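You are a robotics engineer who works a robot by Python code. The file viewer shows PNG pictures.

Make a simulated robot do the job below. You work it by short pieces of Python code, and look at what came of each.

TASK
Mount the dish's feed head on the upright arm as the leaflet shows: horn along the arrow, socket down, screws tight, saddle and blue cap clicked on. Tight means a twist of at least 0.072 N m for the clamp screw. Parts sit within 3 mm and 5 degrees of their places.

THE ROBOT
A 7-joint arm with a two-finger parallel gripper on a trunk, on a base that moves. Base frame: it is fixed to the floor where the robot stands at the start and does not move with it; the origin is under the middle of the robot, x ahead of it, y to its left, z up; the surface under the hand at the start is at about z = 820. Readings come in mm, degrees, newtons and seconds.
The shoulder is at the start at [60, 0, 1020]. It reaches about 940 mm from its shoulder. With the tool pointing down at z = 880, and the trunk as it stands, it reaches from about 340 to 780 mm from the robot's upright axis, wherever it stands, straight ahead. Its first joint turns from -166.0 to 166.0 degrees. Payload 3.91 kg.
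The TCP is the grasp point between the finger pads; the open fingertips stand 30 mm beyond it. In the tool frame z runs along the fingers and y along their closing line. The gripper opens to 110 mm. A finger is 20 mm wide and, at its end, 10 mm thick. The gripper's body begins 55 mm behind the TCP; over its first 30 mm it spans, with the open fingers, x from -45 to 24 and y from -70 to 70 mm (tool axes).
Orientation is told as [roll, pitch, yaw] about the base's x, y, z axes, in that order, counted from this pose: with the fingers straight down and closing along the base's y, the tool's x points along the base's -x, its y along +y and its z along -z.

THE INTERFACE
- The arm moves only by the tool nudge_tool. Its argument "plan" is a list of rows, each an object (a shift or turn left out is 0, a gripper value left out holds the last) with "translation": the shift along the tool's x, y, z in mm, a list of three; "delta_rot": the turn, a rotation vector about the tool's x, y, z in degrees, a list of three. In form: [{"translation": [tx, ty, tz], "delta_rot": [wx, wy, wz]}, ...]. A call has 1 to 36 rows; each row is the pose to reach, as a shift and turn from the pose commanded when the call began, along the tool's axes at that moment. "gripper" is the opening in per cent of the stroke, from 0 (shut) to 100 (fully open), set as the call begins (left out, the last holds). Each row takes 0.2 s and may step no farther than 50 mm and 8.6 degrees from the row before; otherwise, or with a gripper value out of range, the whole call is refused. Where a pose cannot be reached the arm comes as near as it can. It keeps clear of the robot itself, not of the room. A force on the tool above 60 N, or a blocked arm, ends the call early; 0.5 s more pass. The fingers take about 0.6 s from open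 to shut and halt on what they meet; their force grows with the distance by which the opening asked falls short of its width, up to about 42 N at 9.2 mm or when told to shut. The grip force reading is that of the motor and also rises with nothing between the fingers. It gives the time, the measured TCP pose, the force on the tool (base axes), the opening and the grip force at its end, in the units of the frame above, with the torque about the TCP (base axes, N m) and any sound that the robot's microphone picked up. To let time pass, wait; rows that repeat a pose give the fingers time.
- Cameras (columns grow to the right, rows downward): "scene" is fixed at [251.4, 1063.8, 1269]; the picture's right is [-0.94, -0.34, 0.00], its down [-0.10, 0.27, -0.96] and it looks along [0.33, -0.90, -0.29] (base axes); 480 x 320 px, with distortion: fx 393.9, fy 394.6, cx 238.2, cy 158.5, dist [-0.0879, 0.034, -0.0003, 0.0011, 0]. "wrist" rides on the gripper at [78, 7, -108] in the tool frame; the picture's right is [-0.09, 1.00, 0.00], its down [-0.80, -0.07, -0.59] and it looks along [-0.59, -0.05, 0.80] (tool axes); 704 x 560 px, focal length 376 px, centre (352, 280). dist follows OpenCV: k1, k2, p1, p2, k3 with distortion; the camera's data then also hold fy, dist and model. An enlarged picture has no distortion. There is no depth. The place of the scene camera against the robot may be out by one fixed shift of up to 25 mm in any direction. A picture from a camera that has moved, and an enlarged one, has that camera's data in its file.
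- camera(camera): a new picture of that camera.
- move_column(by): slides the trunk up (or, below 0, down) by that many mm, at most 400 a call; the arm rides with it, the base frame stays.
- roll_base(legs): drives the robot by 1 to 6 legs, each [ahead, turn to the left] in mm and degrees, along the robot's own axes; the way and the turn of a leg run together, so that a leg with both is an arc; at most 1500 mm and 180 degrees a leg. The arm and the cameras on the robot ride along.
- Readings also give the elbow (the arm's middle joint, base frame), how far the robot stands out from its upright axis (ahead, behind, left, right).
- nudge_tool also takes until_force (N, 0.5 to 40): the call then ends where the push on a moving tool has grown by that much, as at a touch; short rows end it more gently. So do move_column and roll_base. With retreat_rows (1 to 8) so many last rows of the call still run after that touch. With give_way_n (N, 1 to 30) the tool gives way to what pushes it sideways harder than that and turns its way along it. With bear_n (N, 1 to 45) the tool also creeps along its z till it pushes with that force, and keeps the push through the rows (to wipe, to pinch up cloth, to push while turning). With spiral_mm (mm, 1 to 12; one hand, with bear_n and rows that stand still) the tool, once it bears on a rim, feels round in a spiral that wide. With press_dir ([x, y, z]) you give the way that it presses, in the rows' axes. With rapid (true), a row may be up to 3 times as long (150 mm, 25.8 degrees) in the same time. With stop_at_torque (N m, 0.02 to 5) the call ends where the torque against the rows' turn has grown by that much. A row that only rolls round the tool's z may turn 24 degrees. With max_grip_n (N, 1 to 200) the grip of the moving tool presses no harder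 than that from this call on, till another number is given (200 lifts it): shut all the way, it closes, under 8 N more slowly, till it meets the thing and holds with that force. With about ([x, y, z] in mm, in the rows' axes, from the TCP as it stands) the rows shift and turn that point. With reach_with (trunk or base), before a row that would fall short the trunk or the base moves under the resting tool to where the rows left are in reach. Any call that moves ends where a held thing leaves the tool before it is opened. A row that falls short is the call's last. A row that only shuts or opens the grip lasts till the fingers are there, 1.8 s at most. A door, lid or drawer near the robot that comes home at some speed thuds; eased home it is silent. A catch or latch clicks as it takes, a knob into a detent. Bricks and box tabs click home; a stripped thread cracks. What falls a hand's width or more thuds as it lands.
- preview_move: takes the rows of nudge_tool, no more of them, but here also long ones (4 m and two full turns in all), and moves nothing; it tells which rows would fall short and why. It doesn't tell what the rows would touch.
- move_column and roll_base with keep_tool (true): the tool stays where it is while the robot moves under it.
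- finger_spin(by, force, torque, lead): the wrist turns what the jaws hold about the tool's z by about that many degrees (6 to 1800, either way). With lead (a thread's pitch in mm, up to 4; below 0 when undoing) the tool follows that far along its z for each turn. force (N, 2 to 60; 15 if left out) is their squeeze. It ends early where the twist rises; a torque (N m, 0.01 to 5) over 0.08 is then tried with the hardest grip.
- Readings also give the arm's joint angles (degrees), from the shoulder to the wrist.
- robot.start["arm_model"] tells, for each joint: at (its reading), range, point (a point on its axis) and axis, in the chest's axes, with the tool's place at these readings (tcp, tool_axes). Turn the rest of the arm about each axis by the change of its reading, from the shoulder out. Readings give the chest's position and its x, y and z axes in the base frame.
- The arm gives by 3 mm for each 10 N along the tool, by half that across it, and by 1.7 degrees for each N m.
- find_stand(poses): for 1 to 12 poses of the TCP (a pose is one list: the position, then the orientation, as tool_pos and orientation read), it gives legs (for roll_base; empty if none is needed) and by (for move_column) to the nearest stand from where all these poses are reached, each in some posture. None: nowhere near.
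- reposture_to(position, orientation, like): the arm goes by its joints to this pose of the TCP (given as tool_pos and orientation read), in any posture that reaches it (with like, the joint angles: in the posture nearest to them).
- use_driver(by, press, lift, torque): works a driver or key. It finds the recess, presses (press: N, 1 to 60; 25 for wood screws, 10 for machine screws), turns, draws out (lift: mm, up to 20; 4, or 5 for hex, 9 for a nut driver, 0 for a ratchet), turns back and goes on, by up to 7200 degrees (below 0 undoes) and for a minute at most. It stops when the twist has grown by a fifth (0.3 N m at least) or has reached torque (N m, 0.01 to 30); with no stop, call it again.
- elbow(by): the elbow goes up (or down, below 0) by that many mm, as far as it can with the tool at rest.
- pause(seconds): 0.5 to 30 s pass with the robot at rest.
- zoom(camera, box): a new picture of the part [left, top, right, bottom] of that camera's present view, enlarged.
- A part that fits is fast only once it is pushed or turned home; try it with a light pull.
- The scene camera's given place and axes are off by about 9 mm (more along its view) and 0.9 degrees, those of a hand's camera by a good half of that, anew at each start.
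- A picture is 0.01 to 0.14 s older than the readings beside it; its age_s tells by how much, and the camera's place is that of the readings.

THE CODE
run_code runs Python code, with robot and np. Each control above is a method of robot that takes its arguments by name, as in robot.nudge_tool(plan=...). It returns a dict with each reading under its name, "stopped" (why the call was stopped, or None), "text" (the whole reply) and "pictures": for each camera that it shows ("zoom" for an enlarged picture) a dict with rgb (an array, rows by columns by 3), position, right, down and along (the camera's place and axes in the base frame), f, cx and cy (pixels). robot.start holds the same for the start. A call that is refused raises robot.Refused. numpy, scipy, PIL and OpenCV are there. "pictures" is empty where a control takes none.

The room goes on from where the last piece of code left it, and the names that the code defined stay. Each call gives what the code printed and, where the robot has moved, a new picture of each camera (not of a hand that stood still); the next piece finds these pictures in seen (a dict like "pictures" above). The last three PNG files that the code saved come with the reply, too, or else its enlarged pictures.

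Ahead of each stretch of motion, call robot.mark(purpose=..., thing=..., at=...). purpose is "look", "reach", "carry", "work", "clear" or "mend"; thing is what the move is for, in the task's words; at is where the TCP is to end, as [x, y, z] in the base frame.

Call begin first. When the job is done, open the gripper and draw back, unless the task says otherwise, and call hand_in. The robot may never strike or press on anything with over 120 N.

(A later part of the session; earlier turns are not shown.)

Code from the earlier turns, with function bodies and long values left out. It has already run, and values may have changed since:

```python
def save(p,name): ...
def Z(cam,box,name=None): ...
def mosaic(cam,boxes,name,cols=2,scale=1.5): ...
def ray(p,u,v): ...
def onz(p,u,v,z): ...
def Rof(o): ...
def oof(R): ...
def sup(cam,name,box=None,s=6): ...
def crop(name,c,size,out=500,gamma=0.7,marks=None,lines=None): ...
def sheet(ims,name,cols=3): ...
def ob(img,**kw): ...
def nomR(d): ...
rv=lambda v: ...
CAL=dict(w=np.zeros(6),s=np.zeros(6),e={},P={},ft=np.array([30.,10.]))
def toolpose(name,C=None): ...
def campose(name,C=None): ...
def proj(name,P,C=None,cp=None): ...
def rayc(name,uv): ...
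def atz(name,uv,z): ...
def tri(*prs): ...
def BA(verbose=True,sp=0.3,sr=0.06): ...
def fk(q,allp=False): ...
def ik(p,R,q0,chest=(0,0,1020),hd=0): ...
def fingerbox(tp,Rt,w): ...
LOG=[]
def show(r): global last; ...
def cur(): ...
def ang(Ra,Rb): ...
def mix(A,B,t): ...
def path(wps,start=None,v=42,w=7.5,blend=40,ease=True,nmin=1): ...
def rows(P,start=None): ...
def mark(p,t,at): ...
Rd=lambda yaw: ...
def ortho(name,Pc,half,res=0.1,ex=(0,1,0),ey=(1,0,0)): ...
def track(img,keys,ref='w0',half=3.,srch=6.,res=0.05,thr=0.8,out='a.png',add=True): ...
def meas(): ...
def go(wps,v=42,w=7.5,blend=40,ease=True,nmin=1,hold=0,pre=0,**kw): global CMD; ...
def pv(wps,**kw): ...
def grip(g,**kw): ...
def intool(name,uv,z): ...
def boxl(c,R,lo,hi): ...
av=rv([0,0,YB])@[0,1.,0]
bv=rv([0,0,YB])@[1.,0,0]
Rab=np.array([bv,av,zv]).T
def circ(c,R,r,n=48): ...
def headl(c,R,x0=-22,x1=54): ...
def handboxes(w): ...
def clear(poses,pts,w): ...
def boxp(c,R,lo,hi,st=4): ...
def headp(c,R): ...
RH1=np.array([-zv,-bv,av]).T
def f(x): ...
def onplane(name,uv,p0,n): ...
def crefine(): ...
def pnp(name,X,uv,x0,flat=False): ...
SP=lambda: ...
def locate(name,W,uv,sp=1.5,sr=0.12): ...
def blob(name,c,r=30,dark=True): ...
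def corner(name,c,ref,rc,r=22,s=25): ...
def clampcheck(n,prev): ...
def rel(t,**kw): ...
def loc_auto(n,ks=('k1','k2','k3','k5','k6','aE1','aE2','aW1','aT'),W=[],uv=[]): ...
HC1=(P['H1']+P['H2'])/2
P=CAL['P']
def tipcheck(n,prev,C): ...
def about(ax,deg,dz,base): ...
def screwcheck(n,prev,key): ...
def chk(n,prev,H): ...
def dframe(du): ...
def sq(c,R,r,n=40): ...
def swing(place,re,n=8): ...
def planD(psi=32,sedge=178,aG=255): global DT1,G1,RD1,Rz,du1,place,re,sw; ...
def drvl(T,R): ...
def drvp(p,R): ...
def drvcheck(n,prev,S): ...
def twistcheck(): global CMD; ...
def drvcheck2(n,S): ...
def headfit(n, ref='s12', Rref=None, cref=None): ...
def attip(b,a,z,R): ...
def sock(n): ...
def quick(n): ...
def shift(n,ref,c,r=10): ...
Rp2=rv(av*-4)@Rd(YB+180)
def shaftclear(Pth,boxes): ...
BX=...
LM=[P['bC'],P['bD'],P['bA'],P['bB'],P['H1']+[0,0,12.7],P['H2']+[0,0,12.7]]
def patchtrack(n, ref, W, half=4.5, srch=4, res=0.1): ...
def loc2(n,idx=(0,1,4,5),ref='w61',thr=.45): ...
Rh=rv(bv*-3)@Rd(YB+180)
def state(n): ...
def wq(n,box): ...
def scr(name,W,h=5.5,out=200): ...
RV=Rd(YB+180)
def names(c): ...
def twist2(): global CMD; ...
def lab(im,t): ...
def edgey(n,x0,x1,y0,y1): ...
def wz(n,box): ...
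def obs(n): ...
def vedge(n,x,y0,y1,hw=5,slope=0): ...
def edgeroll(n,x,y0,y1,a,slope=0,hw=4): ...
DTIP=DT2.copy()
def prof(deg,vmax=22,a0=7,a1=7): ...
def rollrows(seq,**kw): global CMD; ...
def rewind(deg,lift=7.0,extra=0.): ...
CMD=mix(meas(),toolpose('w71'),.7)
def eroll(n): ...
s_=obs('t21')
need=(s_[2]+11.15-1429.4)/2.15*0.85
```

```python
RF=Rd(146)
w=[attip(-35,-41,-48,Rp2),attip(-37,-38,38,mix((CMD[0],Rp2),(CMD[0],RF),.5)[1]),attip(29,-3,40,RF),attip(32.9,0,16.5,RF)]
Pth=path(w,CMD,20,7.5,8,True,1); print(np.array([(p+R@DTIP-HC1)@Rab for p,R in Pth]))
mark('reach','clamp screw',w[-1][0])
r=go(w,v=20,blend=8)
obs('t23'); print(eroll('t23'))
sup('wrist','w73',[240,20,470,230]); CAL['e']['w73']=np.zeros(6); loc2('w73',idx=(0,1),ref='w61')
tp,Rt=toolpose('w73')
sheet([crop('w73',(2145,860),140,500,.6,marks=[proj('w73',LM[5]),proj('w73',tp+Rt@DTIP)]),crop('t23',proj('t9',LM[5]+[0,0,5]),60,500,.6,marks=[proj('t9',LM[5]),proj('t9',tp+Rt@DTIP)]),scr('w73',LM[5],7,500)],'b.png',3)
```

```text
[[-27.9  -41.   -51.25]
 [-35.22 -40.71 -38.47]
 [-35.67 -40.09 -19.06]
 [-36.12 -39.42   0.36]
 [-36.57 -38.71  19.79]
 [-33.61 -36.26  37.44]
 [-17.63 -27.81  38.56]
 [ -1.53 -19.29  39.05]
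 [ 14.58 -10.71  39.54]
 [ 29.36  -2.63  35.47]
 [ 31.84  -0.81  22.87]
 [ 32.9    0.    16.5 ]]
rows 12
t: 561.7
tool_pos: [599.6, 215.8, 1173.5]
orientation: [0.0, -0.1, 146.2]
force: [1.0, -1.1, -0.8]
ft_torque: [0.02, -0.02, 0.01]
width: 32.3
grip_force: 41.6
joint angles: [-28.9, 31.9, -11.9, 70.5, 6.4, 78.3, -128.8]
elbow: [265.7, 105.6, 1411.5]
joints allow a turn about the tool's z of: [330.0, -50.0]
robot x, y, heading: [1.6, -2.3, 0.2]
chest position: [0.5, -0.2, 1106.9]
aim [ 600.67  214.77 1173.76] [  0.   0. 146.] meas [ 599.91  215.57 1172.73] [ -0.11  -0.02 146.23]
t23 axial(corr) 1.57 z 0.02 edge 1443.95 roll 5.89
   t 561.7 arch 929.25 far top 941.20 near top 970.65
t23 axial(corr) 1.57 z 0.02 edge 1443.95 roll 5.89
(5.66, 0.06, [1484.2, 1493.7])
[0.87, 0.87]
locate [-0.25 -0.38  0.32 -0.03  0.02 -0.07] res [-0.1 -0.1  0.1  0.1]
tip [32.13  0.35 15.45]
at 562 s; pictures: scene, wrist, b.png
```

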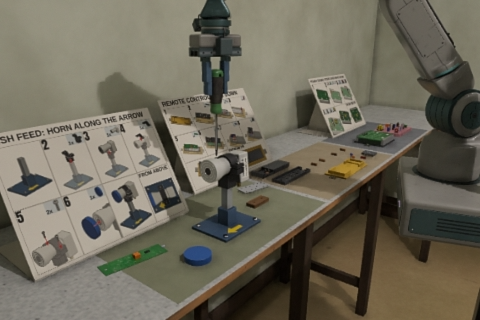

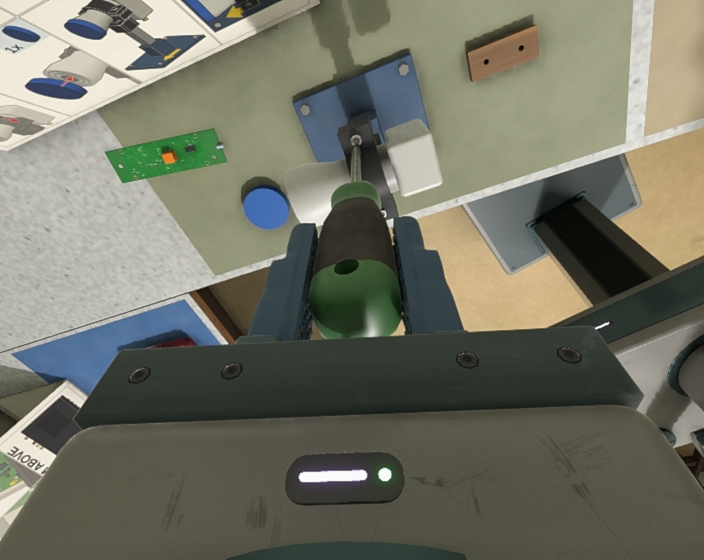

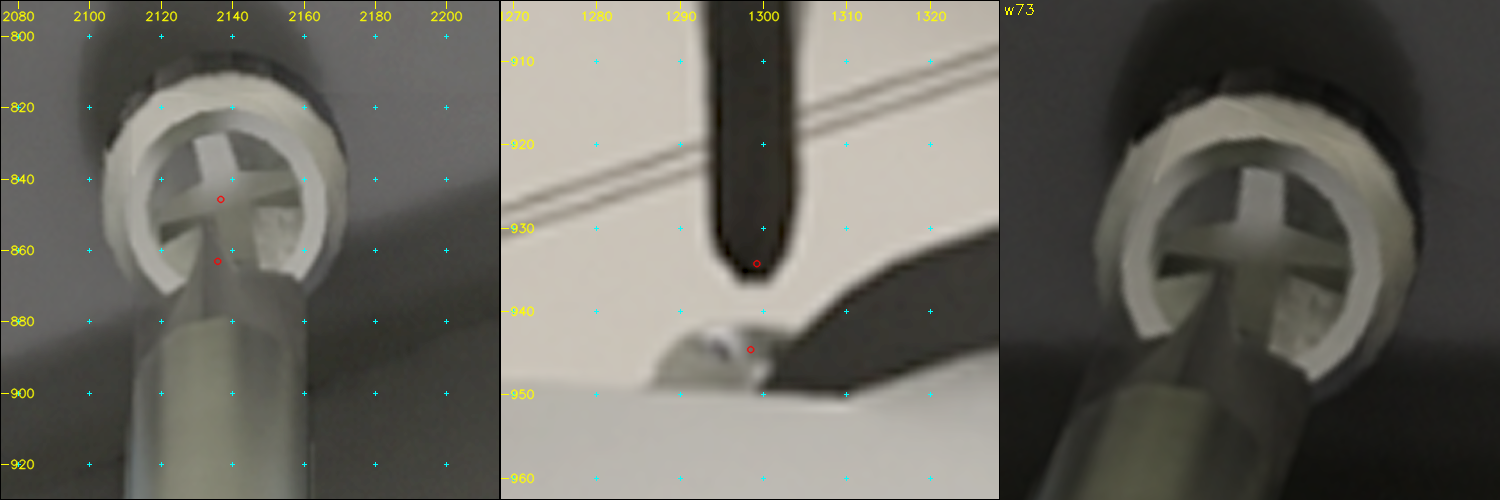

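```python
sheet([lab(crop(k,(1360,1010),330,660,.55),k) for k in ('t18','t21','t23','s44')],'a.png',2)
for k in ('t15','t17','t18','t19','t20','t21','t23'): print(k,shift(k,'s21',(1423,997),8),shift(k,'s21',(1312,1112),10))
for l in LOG[-12:]: print(l['t'],[x for x in l['text'].split('\n') if x.startswith(('heard','stopped'))])
```

```text
t15 [ 0.17 -1.82] [-0.   -0.27]
t17 [-1.99 -1.09] [-0.04 -0.26]
t18 [-1.97 -1.16] [ 0.01 -0.29]
t19 [-0.76 -1.19] [-0.   -0.23]
t20 [-0.18 -1.17] [-0.04 -0.25]
t21 [ 1.03 -1.67] [-0.01 -0.26]
t23 [ 0.11 -1.76] [-0.01 -0.26]
517.0 []
524.0 ['stopped in row 12: the torque grew by the amount asked; the commanded pose is now the measured one']
530.2 []
537.8 []
544.7 []
546.9 []
548.4 []
549.7 []
552.0 []
554.0 []
555.3 []
561.7 []
at 562 s; pictures: a.png
```

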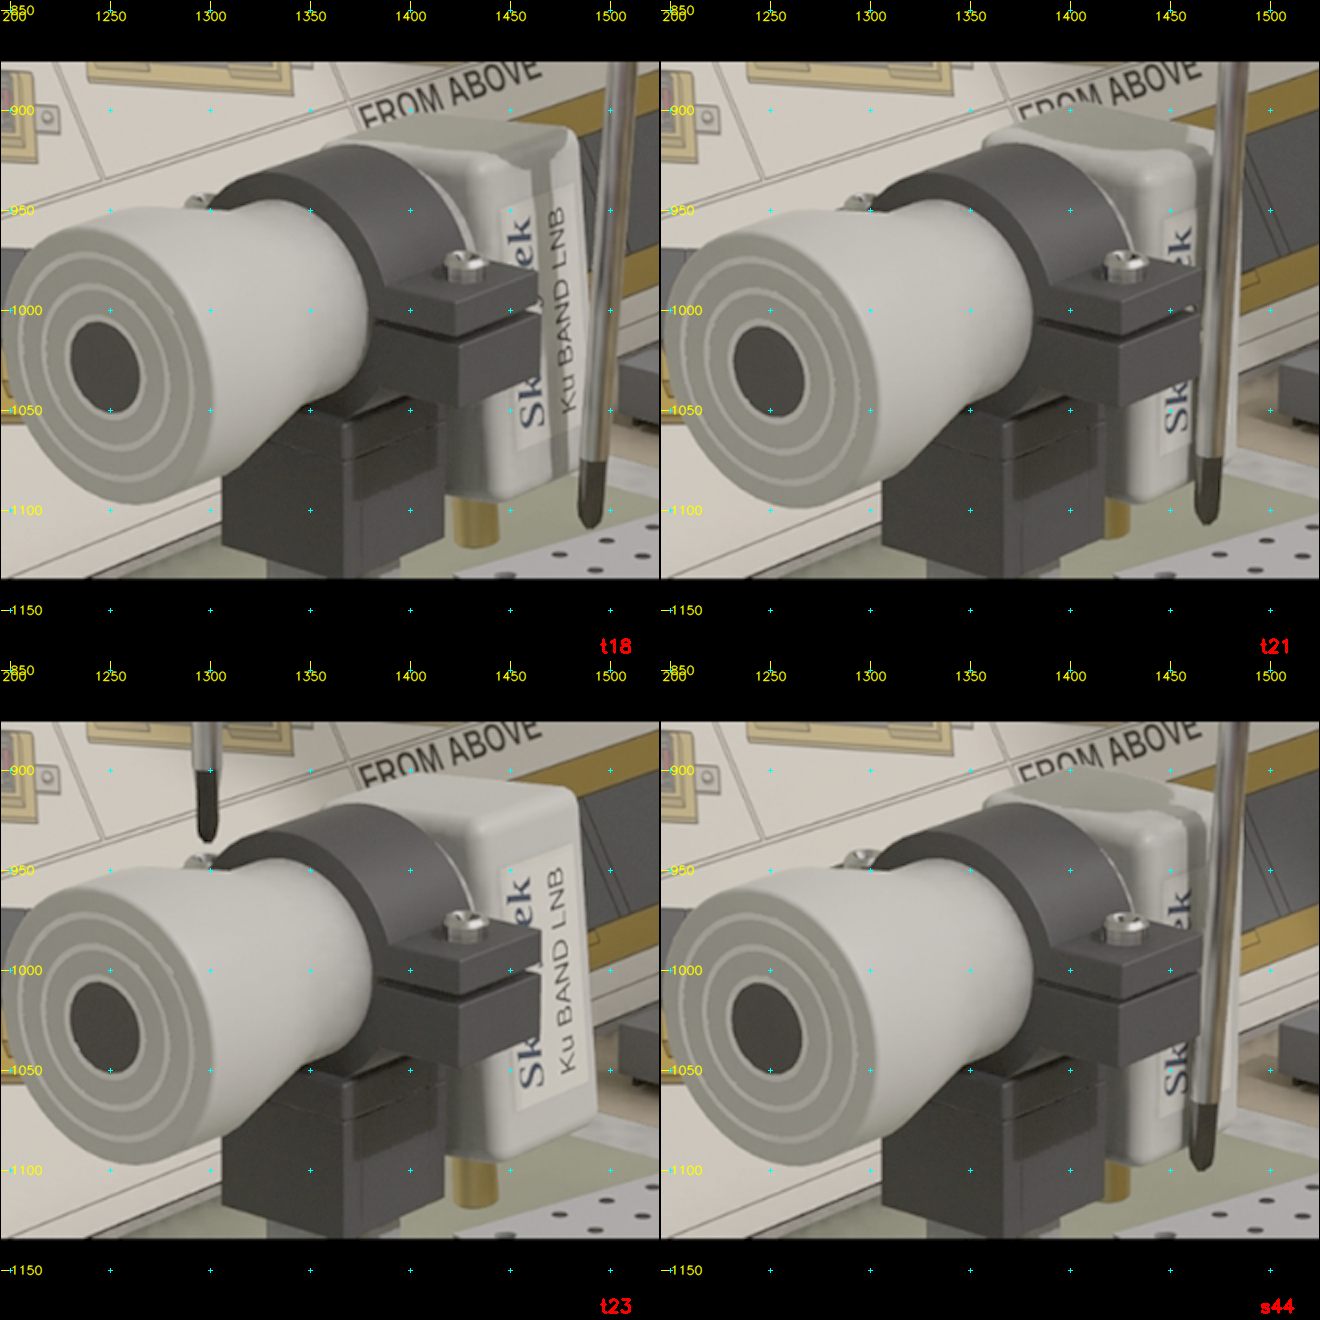

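```python
CMD=mix(meas(),toolpose('w73'),.7)
p1_=CMD[0]+1.2*CMD[1][:,0]
mark('work','clamp screw',p1_-[0,0,8])
r=go([(p1_-[0,0,2.2],CMD[1]),(p1_-[0,0,8.6],CMD[1])],v=2.2,blend=1,hold=1,until_force=10)
wz('v8',[300,100,418,194])
r=rollrows([(0,a) for a in np.arange(2,41,2)],stop_at_torque=0.11)
obs('t24'); wz('v9',[300,100,418,194])
sheet([crop('v8',(2145,860),140,500,.6),crop('v9',(2145,860),140,500,.6)],'b.png',2)
```

```text
rows 7
t: 563.3
tool_pos: [600.8, 214.4, 1165.5]
orientation: [0.2, 0.1, 145.6]
force: [0.0, -2.0, 2.6]
ft_torque: [-0.15, 0.02, 0.02]
width: 32.3
grip_force: 41.7
joint angles: [-29.0, 32.2, -11.9, 71.1, 6.2, 77.4, -128.2]
elbow: [266.4, 105.2, 1409.9]
joints allow a turn about the tool's z of: [330.0, -50.0]
robot x, y, heading: [1.6, -2.3, 0.2]
chest position: [0.3, -0.4, 1107.0]
aim [ 600.83  214.56 1164.12] [ -0.11   0.01 146.2 ] meas [ 600.68  215.94 1165.78] [  0.17   0.12 145.7 ]
rows 20
t: 567.6
tool_pos: [600.3, 214.2, 1165.4]
orientation: [0.0, 0.3, 106.2]
force: [0.0, -0.4, 2.9]
ft_torque: [-0.1, 0.09, 0.0]
width: 32.3
grip_force: 41.9
joint angles: [-33.0, 32.7, -18.5, 71.2, 9.8, 77.8, -91.0]
elbow: [264.5, 120.1, 1409.1]
joints allow a turn about the tool's z of: [290.0, -90.0]
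robot x, y, heading: [1.6, -2.3, 0.2]
chest position: [0.4, -0.3, 1107.0]
tip [33.26  0.59  7.51] yaw 106.1
t24 axial(corr) 1.83 z 0.08 edge 1443.08 roll 5.67
   t 567.6 arch 929.51 far top 939.73 near top 970.63
at 568 s; pictures: scene, wrist, b.png
```

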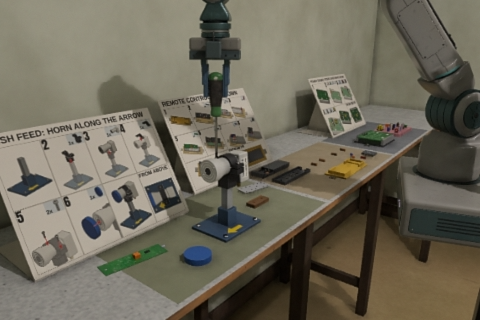

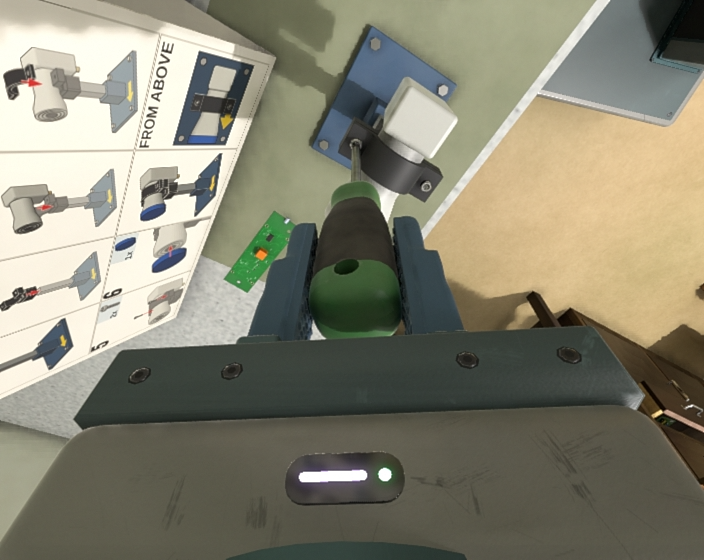

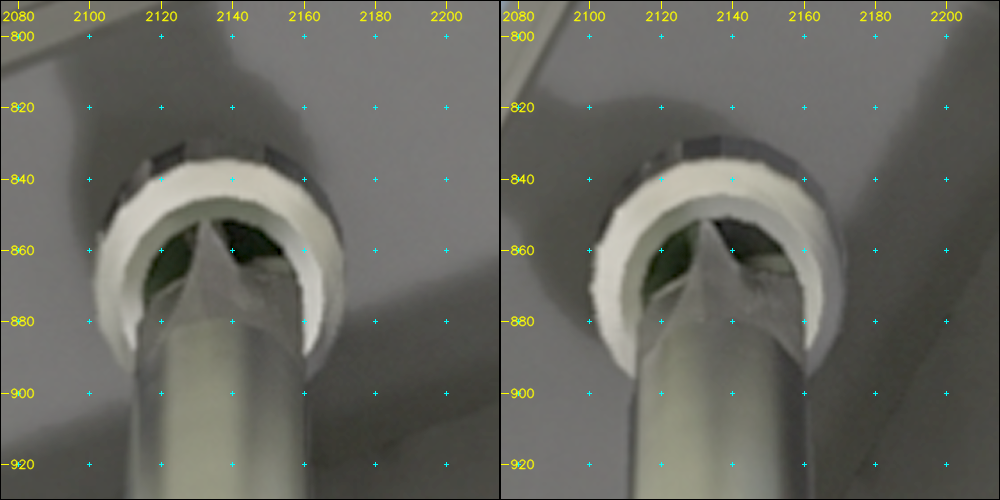

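```python
r=rollrows([(1.0,a) for a in list(np.arange(6,145,6))+list(np.arange(147,181,3))],stop_at_torque=0.13)
obs('t25'); print(shift('t25','s21',(1423,997),8))
```

```text
rows 36
t: 572.7
tool_pos: [598.9, 216.3, 1164.4]
orientation: [0.1, 0.2, -24.0]
force: [0.3, 0.6, 0.2]
ft_torque: [-0.04, -0.08, 0.02]
width: 32.8
grip_force: 42.4
joint angles: [-48.1, 38.1, -46.2, 71.3, 26.9, 81.4, 28.3]
elbow: [253.0, 170.6, 1390.2]
joints allow a turn about the tool's z of: [160.0, -220.0]
robot x, y, heading: [1.6, -2.3, 0.2]
chest position: [0.6, -0.1, 1106.3]
stopped in row 24: the torque grew by the amount asked; the commanded pose is now the measured one
tip [33.68  0.66  7.77] yaw -24.1
t25 axial(corr) 1.80 z -0.04 edge 1443.02 roll 5.62
   t 572.7 arch 929.91 far top 940.33 near top 970.62
[-1.09 -1.69]
at 573 s; pictures: scene, wrist, 2015_zoom.png
```

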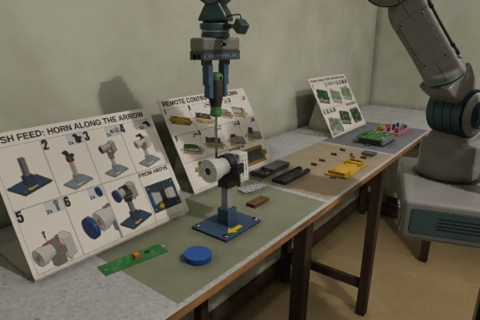

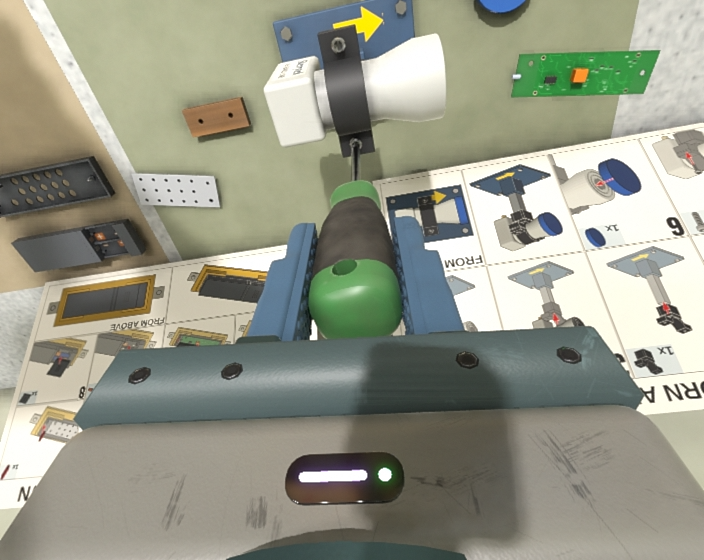

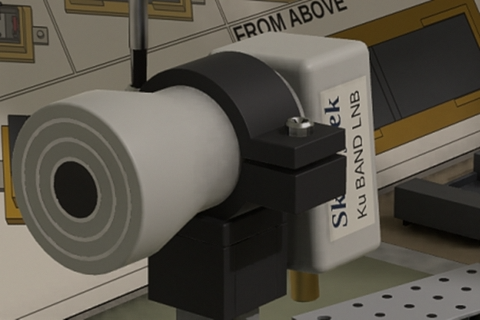

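```python
wz('v10',[300,100,418,194])
r=rollrows([(1.5,0),(3,0)]+[(3,a) for a in np.arange(1.5,22,1.5)],stop_at_torque=0.15)
obs('t26'); wz('v11',[300,100,418,194])
sheet([crop(k,(2145,860),140,400,.6) for k in ('v9','v10','v11')],'b.png',3)
```

```text
rows 16
t: 574.0
tool_pos: [598.6, 214.5, 1164.4]
orientation: [0.1, 0.0, -25.7]
force: [-0.7, 0.0, 0.9]
ft_torque: [-0.05, 0.01, 0.15]
width: 32.8
grip_force: 42.2
joint angles: [-48.4, 38.0, -46.4, 71.7, 26.9, 81.0, 29.9]
elbow: [250.7, 170.7, 1386.5]
joints allow a turn about the tool's z of: [160.0, -220.0]
robot x, y, heading: [1.6, -2.3, 0.2]
chest position: [-1.4, -0.3, 1107.9]
stopped in row 5: the torque grew by the amount asked; the commanded pose is now the measured one
tip [33.31  0.4   8.07] yaw -25.6
t26 axial(corr) 1.92 z -0.03 edge 1443.00 roll 5.70
   t 574.0 arch 929.92 far top 940.83 near top 970.62
at 574 s; pictures: scene, wrist, b.png
```

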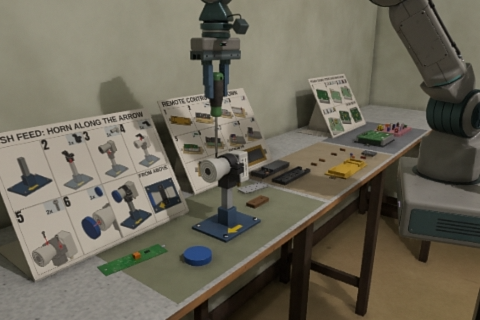

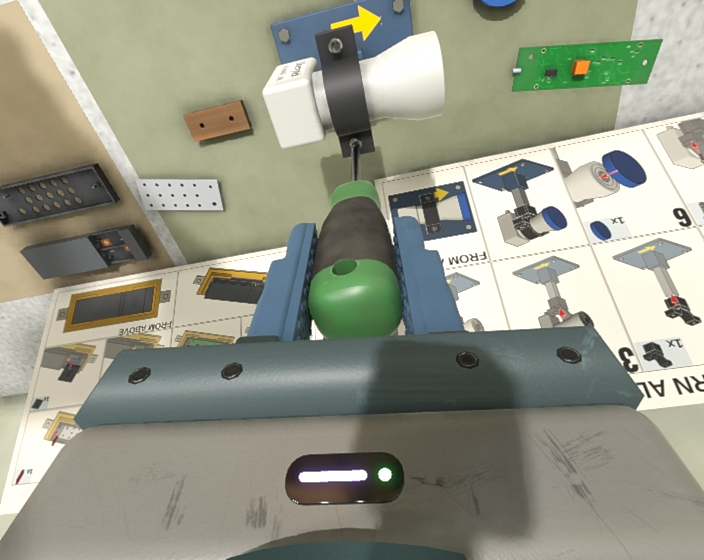

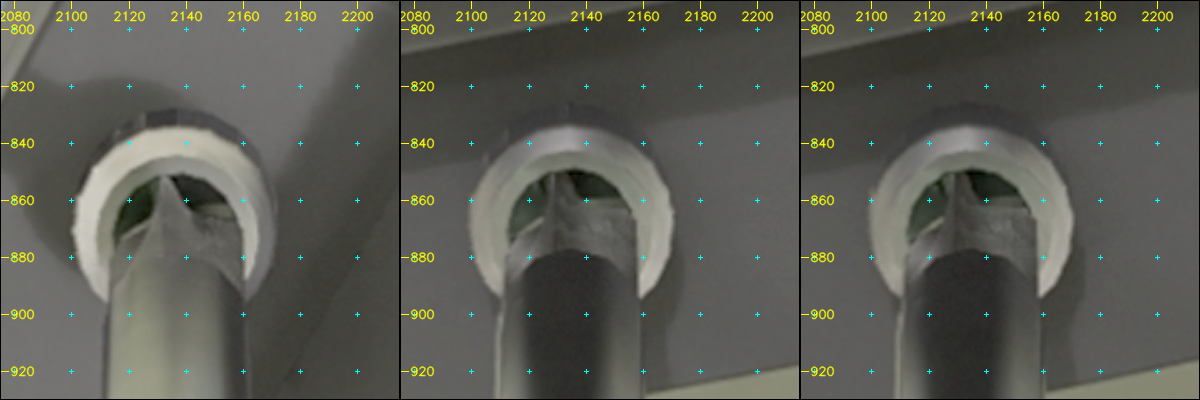

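```python
FARSEAT=oof(meas()[1])[2]
tp,Rt=toolpose('v11'); X_=onplane('v11',np.array([2134.5,871.]),tp+Rt@[0,0,175.4],Rt[:,2]); DTIP=np.array([*((X_-tp)@Rt)[:2],177.9]); print(DTIP)
w=[(CMD[0]+[0,0,9],rv([0,0,2.5])@CMD[1]),attip(30,0,38,Rd(-38)),attip(-30,0,38,Rd(-100)),attip(-32.9,0,17,Rd(-126))]
Pth=path(w,CMD,16,8,8,True,1); print(np.array([list((p+R@DTIP-HC1)@Rab)+[oof(R)[2]] for p,R in Pth]))
mark('mend','clamp screw',w[-1][0])
r=go(w,v=16,w=8,blend=8)
obs('t27'); print([(k,round(edgey(k,1298,1301,936,945),2),round(edgey(k,1296,1300,937,945),2)) for k in ('s46','s54','s55','s60','t15','t27')])
sup('wrist','w74',[290,0,480,200]); CAL['e']['w74']=np.zeros(6); loc2('w74',idx=(3,4,5),ref='w70',thr=2) if False else None
tp,Rt=toolpose('w74')
sheet([crop('w74',(2145,860),140,400,.6,marks=[proj('w74',LM[4]),proj('w74',tp+Rt@DTIP)]),crop('t27',proj('t9',LM[4]+[0,0,5]),60,400,.6),scr('w74',LM[5],7,400),scr('w74',LM[4],7,400)]+[lab(crop(k,(1298,944),30,400,.7),k) for k in ('s54','s60','t15','t27')],'b.png',4)
```

```text
[ -1.46  -0.03 177.9 ]
[[  33.5     0.21   14.07  -24.13]
 [  32.26    0.14   24.64  -28.52]
 [  30.29    0.03   34.85  -36.02]
 [  24.71   -0.05   38.    -43.52]
 [  17.5    -0.1    38.    -51.02]
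 [  10.27   -0.14   38.    -58.51]
 [   3.02   -0.16   38.    -66.01]
 [  -4.24   -0.16   38.    -73.51]
 [ -11.52   -0.15   38.    -81.01]
 [ -18.81   -0.11   38.    -88.51]
 [ -26.11   -0.04   38.    -96.01]
 [ -30.38   -0.02   35.16 -103.5 ]
 [ -31.23   -0.04   29.11 -111.  ]
 [ -32.07   -0.03   23.06 -118.5 ]
 [ -32.62   -0.01   19.02 -123.5 ]
 [ -32.9    -0.     17.   -126.  ]]
rows 16
t: 578.1
tool_pos: [538.7, 237.0, 1172.4]
orientation: [0.1, 0.0, -126.1]
force: [0.5, 0.2, -1.8]
ft_torque: [-0.04, 0.0, 0.01]
width: 32.8
grip_force: 42.2
joint angles: [-68.7, 40.3, -70.6, 82.8, 37.9, 83.2, 124.3]
elbow: [186.9, 228.6, 1391.9]
joints allow a turn about the tool's z of: [60.0, -330.0]
robot x, y, heading: [1.6, -2.3, 0.2]
chest position: [-1.2, -0.2, 1108.4]
aim [ 537.88  236.88 1174.26] [   0.    0. -126.] meas [ 538.85  236.84 1173.32] [   0.14    0.03 -126.08]
t27 axial(corr) 1.97 z -0.02 edge 1442.77 roll 5.62
   t 578.1 arch 929.22 far top 942.44 near top 970.59
[('s46', np.float64(939.73), np.float64(939.79)), ('s54', np.float64(942.95), np.float64(943.01)), ('s55', np.float64(942.8), np.float64(942.89)), ('s60', np.float64(942.59), np.float64(942.6)), ('t15', np.float64(941.67), np.float64(941.65)), ('t27', np.float64(942.78), np.float64(942.79))]
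at 578 s; pictures: scene, wrist, b.png
```

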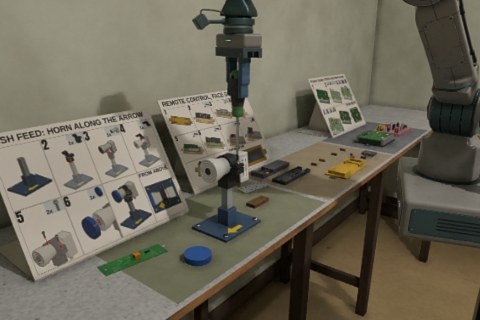

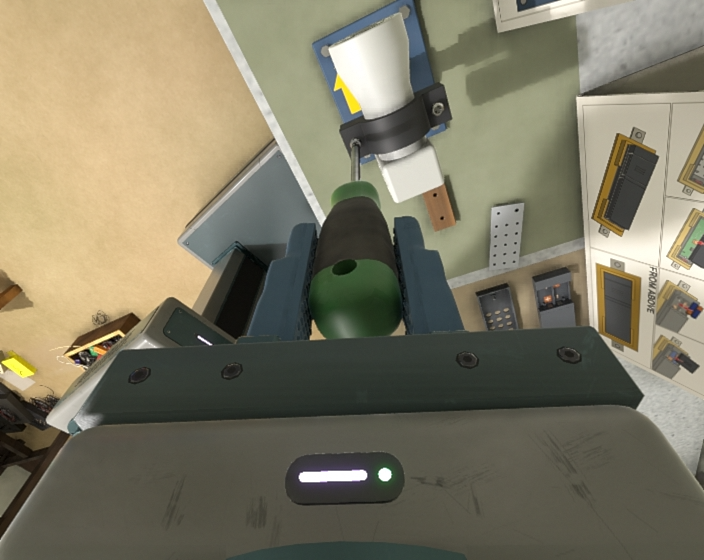

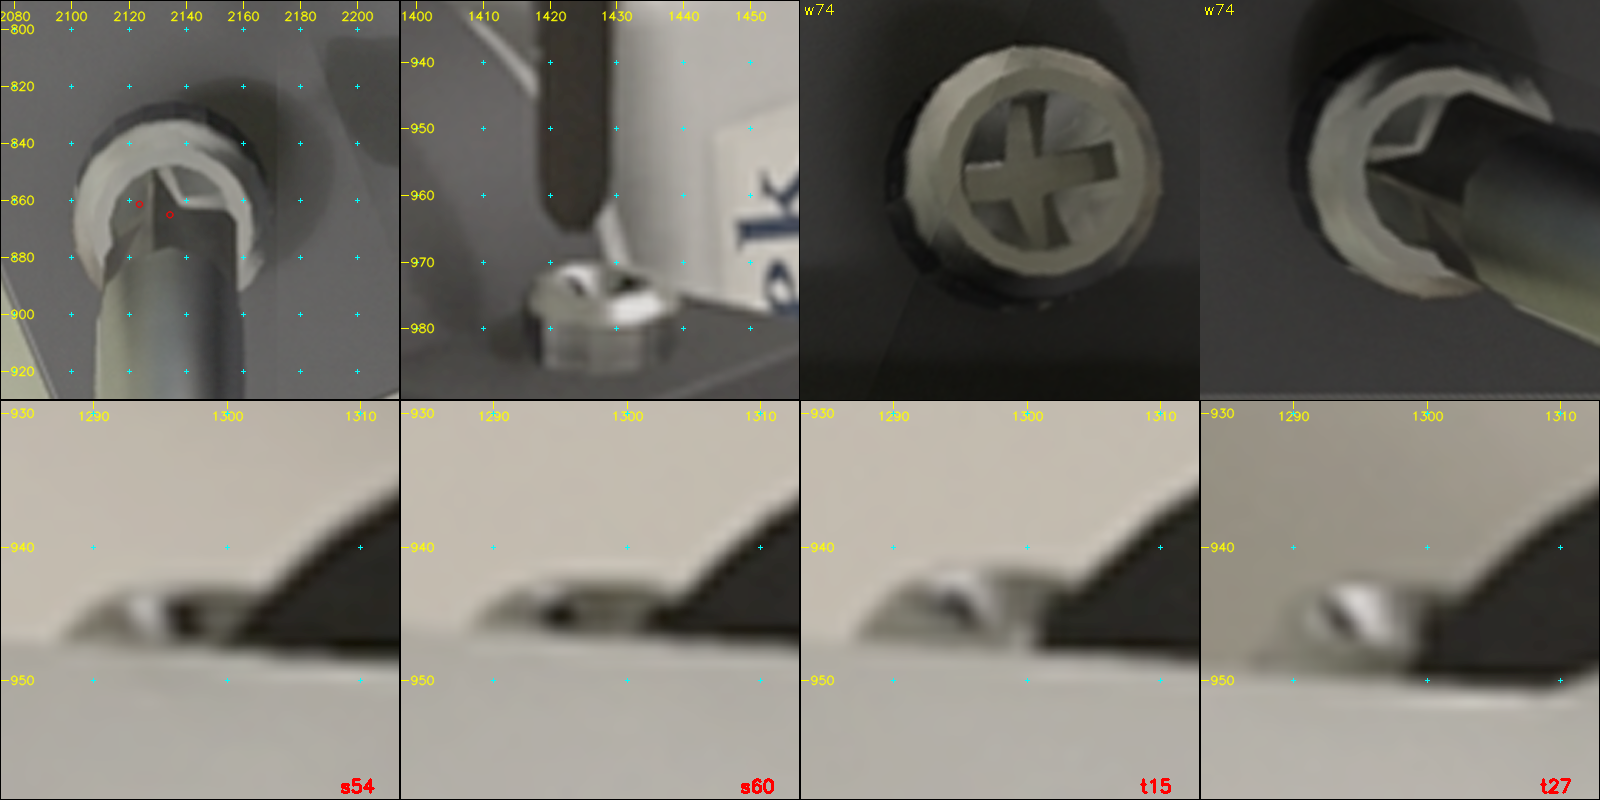

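```python
CMD=meas()
p1_=CMD[0]-1.4*CMD[1][:,0]
r=go([(p1_-[0,0,2.0],CMD[1]),(p1_-[0,0,8.2],CMD[1])],v=2.2,blend=1,hold=1,until_force=10)
wz('v12',[300,100,418,194]); t_=(meas()[0]+meas()[1]@DTIP-HC1)@Rab; print(t_)
if t_[2]<11.3:
    r=rollrows([(0,a) for a in prof(-96)])
obs('t28'); wz('v13',[300,100,418,194])
sheet([crop('v12',(2145,860),140,400,.6),crop('v13',(2145,860),140,400,.6),crop('t28',proj('t9',LM[4]+[0,0,5]),60,400,.6)],'b.png',3)
```

```text
rows 7
t: 579.7
tool_pos: [536.8, 235.8, 1165.8]
orientation: [-0.1, 0.2, -126.2]
force: [-0.4, 1.6, 2.8]
ft_torque: [0.09, 0.06, 0.01]
width: 32.8
grip_force: 42.1
joint angles: [-68.7, 40.3, -70.4, 84.0, 38.2, 82.2, 123.7]
elbow: [186.9, 228.6, 1391.9]
joints allow a turn about the tool's z of: [60.0, -330.0]
robot x, y, heading: [1.6, -2.3, 0.2]
chest position: [-1.5, -0.3, 1108.4]
aim [ 538.03  235.71 1165.12] [   0.14    0.03 -126.08] meas [ 536.81  235.61 1166.22] [  -0.13    0.22 -126.14]
[-33.69  -0.77   8.98]
rows 7
t: 582.0
tool_pos: [535.2, 235.8, 1166.9]
orientation: [0.0, -0.2, -30.0]
force: [1.0, 1.3, 4.0]
ft_torque: [0.07, -0.1, 0.04]
width: 32.8
grip_force: 42.0
joint angles: [-59.4, 30.3, -49.0, 84.3, 23.1, 75.7, 38.7]
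elbow: [191.1, 168.4, 1425.1]
joints allow a turn about the tool's z of: [160.0, -230.0]
robot x, y, heading: [1.6, -2.3, 0.2]
chest position: [-1.3, -0.1, 1108.4]
tip [-32.25  -0.48   9.74] yaw -30.0
t28 axial(corr) 1.72 z 0.00 edge 1442.20 roll 5.18
   t 582.0 arch 929.70 far top 942.61 near top 974.85
at 582 s; pictures: scene, wrist, b.png
```

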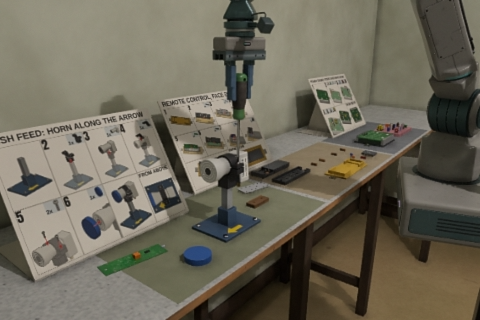

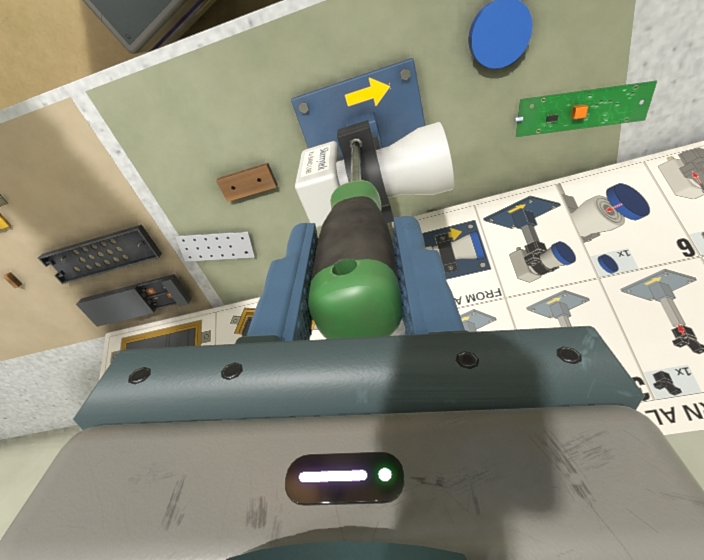

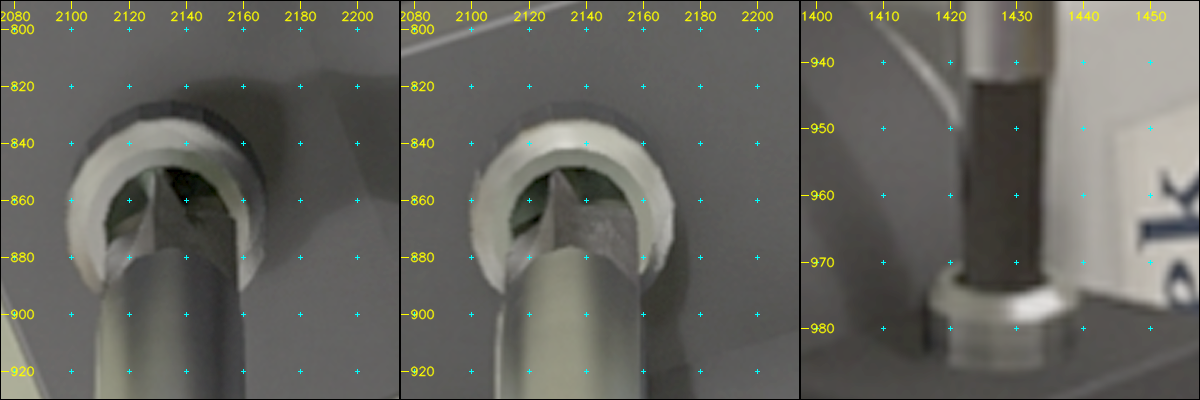

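```python
TIPUV=np.array([2134.,865.]); INUV=np.array([2134.,869.5])
def cross_to(b,yaw,z,zoff=2):
    global CMD
    t_=(CMD[0]+CMD[1]@DTIP-HC1)@Rab; y0=oof(CMD[1])[2]; dy=(yaw-y0+180)%360-180; s=np.sign(b)
    w=[(CMD[0]+[0,0,9+zoff],CMD[1]),attip(-30*s,0,38+zoff,Rd(y0+.14*dy)),attip(30*s,0,38+zoff,Rd(y0+.75*dy)),attip(b,0,z+zoff,Rd(yaw))]
    r=go(w,v=16,w=8,blend=8); CMD=meas(); return r
mark('mend','clamp screw',attip(32.9,0,8,Rd(-112))[0])
r=cross_to(32.9,-113,16.0,zoff=1.5)
obs('t29'); wz('v14',[300,100,418,194]); tp,Rt=toolpose('v14')
sheet([crop('v14',(2145,860),140,400,.6,marks=[proj('v14',LM[5]),TIPUV]),crop('t29',proj('t9',LM[5]+[0,0,5]),60,400,.6),scr('v14',LM[5],7,400)],'b.png',3)
```

```text
rows 13
t: 584.8
tool_pos: [600.6, 214.9, 1173.0]
orientation: [-0.2, -0.1, -113.2]
force: [0.5, 0.5, -0.8]
ft_torque: [0.0, 0.02, -0.01]
width: 32.8
grip_force: 41.7
joint angles: [-54.9, 44.9, -64.2, 70.1, 39.6, 87.5, 110.2]
elbow: [250.4, 210.4, 1365.1]
joints allow a turn about the tool's z of: [70.0, -310.0]
robot x, y, heading: [1.6, -2.3, 0.2]
chest position: [-1.0, -0.3, 1108.2]
aim [ 600.15  216.64 1174.76] [   0.    0. -113.] meas [ 600.48  214.91 1173.67] [  -0.3    -0.04 -113.21]
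t29 axial(corr) 1.79 z 0.03 edge 1442.63 roll 5.43
   t 584.8 arch 929.21 far top 942.50 near top 970.01
at 585 s; pictures: scene, wrist, b.png
```

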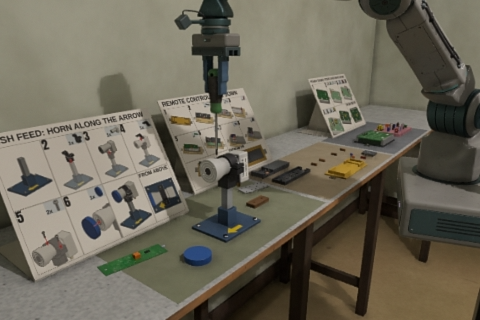

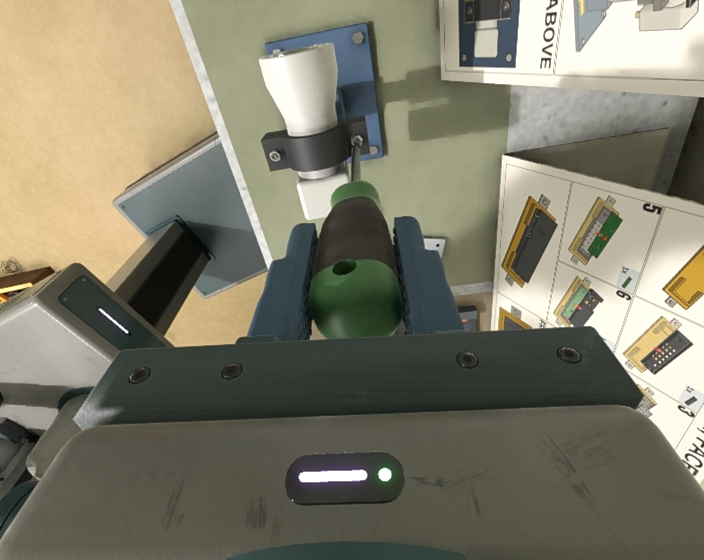

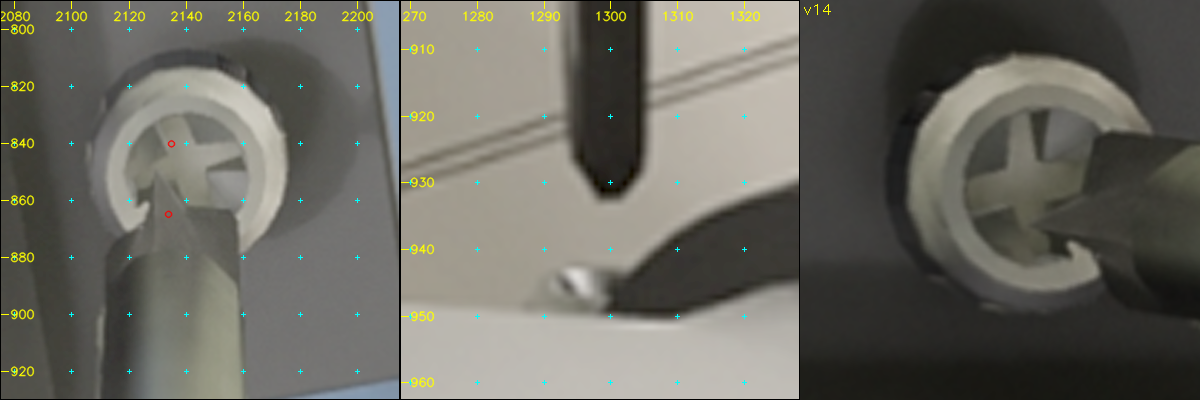

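```python
def set_in(dx,dy,h,press=2.2):
    p1_=CMD[0]+dx*CMD[1][:,0]+dy*CMD[1][:,1]
    r=go([(p1_-[0,0,max(h-1.2,1)],CMD[1]),(p1_-[0,0,h+3.3+press],CMD[1])],v=2.4,blend=1,hold=1,until_force=10)
    t_=(meas()[0]+meas()[1]@DTIP-HC1)@Rab; print('tip',t_); return t_
t_=set_in(0,0.7,5.4)
if t_[2]<9.6:
    r=rollrows([(0,a) for a in prof(-280)])
obs('t30'); wz('v15',[300,100,418,194])
sheet([crop('v15',(2145,860),140,400,.6),crop('t30',proj('t9',LM[5]+[0,0,5]),60,400,.6)],'b.png',2)
```

```text
rows 8
t: 586.6
tool_pos: [600.2, 214.5, 1164.9]
orientation: [-0.2, 0.1, -113.0]
force: [1.1, 0.1, 6.7]
ft_torque: [0.01, 0.02, 0.01]
width: 32.8
grip_force: 42.1
joint angles: [-54.9, 45.1, -63.8, 71.1, 39.8, 86.3, 109.7]
elbow: [247.8, 208.4, 1361.3]
joints allow a turn about the tool's z of: [70.0, -310.0]
robot x, y, heading: [1.6, -2.3, 0.2]
chest position: [-1.8, -0.4, 1108.3]
aim [ 601.12  214.64 1162.77] [  -0.3    -0.04 -113.21] meas [ 600.24  214.79 1166.08] [  -0.24    0.21 -113.04]
tip [32.87 -1.01  8.82]
rows 15
t: 590.1
tool_pos: [600.6, 213.9, 1165.5]
orientation: [-0.4, -0.4, 166.8]
force: [-0.2, 0.5, 5.2]
ft_torque: [0.1, 0.06, -0.05]
width: 32.8
grip_force: 41.8
joint angles: [-24.5, 32.0, -5.3, 70.8, 3.4, 77.5, -147.5]
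elbow: [270.5, 94.9, 1413.9]
joints allow a turn about the tool's z of: [350.0, -30.0]
robot x, y, heading: [1.6, -2.3, 0.2]
chest position: [-1.5, 0.3, 1107.9]
tip [32.08 -0.07  8.8 ] yaw 166.8
t30 axial(corr) 1.88 z 0.13 edge 1442.23 roll 5.32
   t 590.1 arch 928.82 far top 941.00 near top 969.83
at 590 s; pictures: scene, wrist, b.png
```

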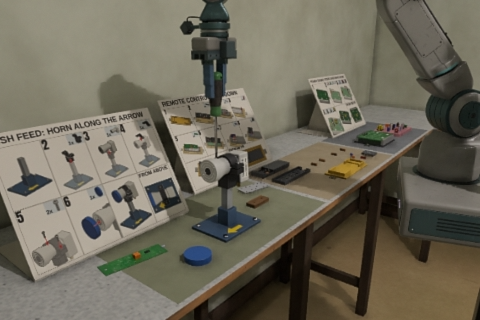

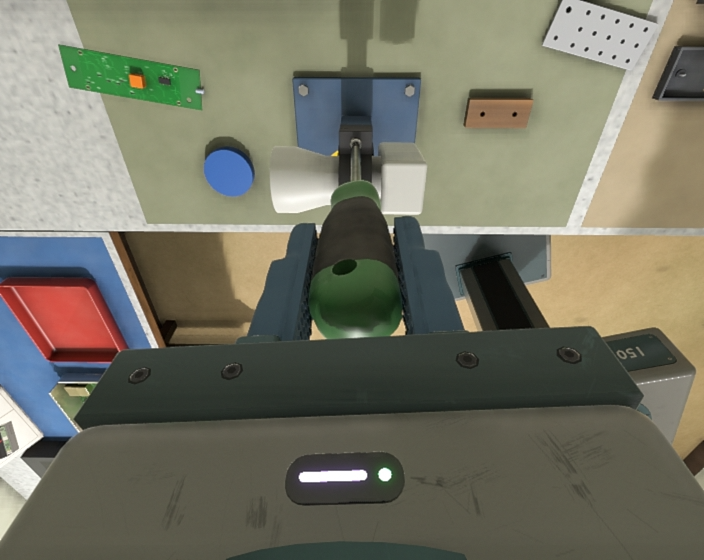

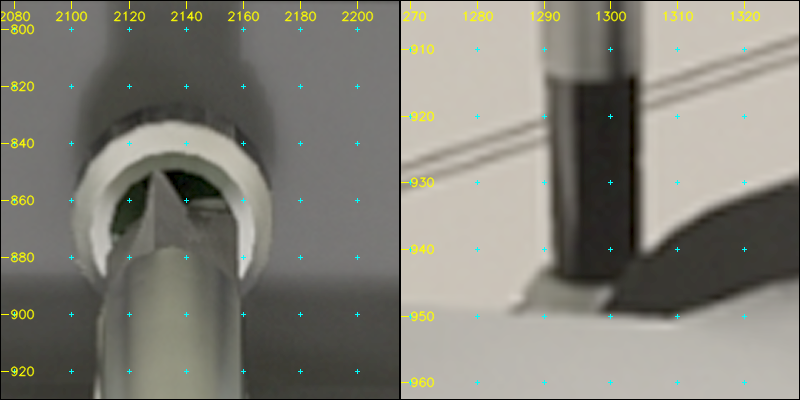

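```python
CMD=(CMD[0]-[0,0,1.8],CMD[1])
w=[(CMD[0]+[0,0,11],rv([0,0,-2])@CMD[1]),attip(36,14,30,RV),attip(38,76,24,Rh),attip(0,73,-6,Rh)]
Pth=path(w,CMD,20,7.5,8,True,1); print(np.array([(p+R@DTIP-HC1)@Rab for p,R in Pth])); cl=shaftclear(Pth,BX); print(cl); assert cl[3]>6
mark('mend','feed head',attip(0,67,-6,Rh)[0])
r=go(w,v=20,blend=8)
LM[4]=P['H1']+[0,0,13.2]; LM[5]=P['H2']+[0,0,11.85]
sup('wrist','w75',[330,20,560,210]); CAL['e']['w75']=np.zeros(6); loc2('w75',ref='w63',thr=.35)
tp,Rt=toolpose('w75'); L=headl(HC1+1.9*av,rv(av*5)@RH1,x1=50)
sheet([crop('w75',(2650,750),1300,900,.8,lines=[proj('w75',np.array(l)) for l in L],marks=[proj('w75',tp+Rt@DTIP)]+[proj('w75',x) for x in LM])],'a.png',1)
sheet([scr('w75',LM[5],7,400),scr('w75',LM[4],7,400)],'b.png',2)
```

```text
[[32.15  0.12 14.11]
 [34.36  8.07 24.9 ]
 [36.29 22.89 29.11]
 [36.78 38.29 27.59]
 [37.28 53.69 26.1 ]
 [37.78 69.09 24.64]
 [27.87 75.2  16.  ]
 [13.94 74.1   5.  ]
 [ 4.65 73.37 -2.33]
 [-0.   73.   -6.  ]]
[np.float64(25.1), np.float64(1.1), np.float64(6.1), np.float64(7.0)]
rows 10
t: 592.5
tool_pos: [594.0, 303.5, 1147.7]
orientation: [3.1, 0.4, 161.9]
force: [0.0, 1.3, -0.9]
ft_torque: [0.02, -0.02, 0.05]
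width: 32.8
grip_force: 42.5
joint angles: [-34.0, 39.5, -7.0, 60.7, 2.0, 82.0, -133.6]
elbow: [285.2, 147.1, 1376.5]
joints allow a turn about the tool's z of: [330.0, -40.0]
robot x, y, heading: [1.6, -2.3, 0.2]
chest position: [0.2, 0.0, 1107.4]
aim [ 595.19  303.28 1151.02] [  3.     0.   161.93] meas [ 593.73  304.16 1148.57] [  3.11   0.41 161.88]
[0.92, 0.96, 0.83, 0.88]
locate [ 0.82 -1.58 -1.16  0.04 -0.12 -0.15] res [-0.5  0.5  0.4 -0.3 -1.1 -0.7  1.1  0.4]
tip [ 0.96 72.25 -9.23]
at 592 s; pictures: scene, wrist, a.png, b.png
```

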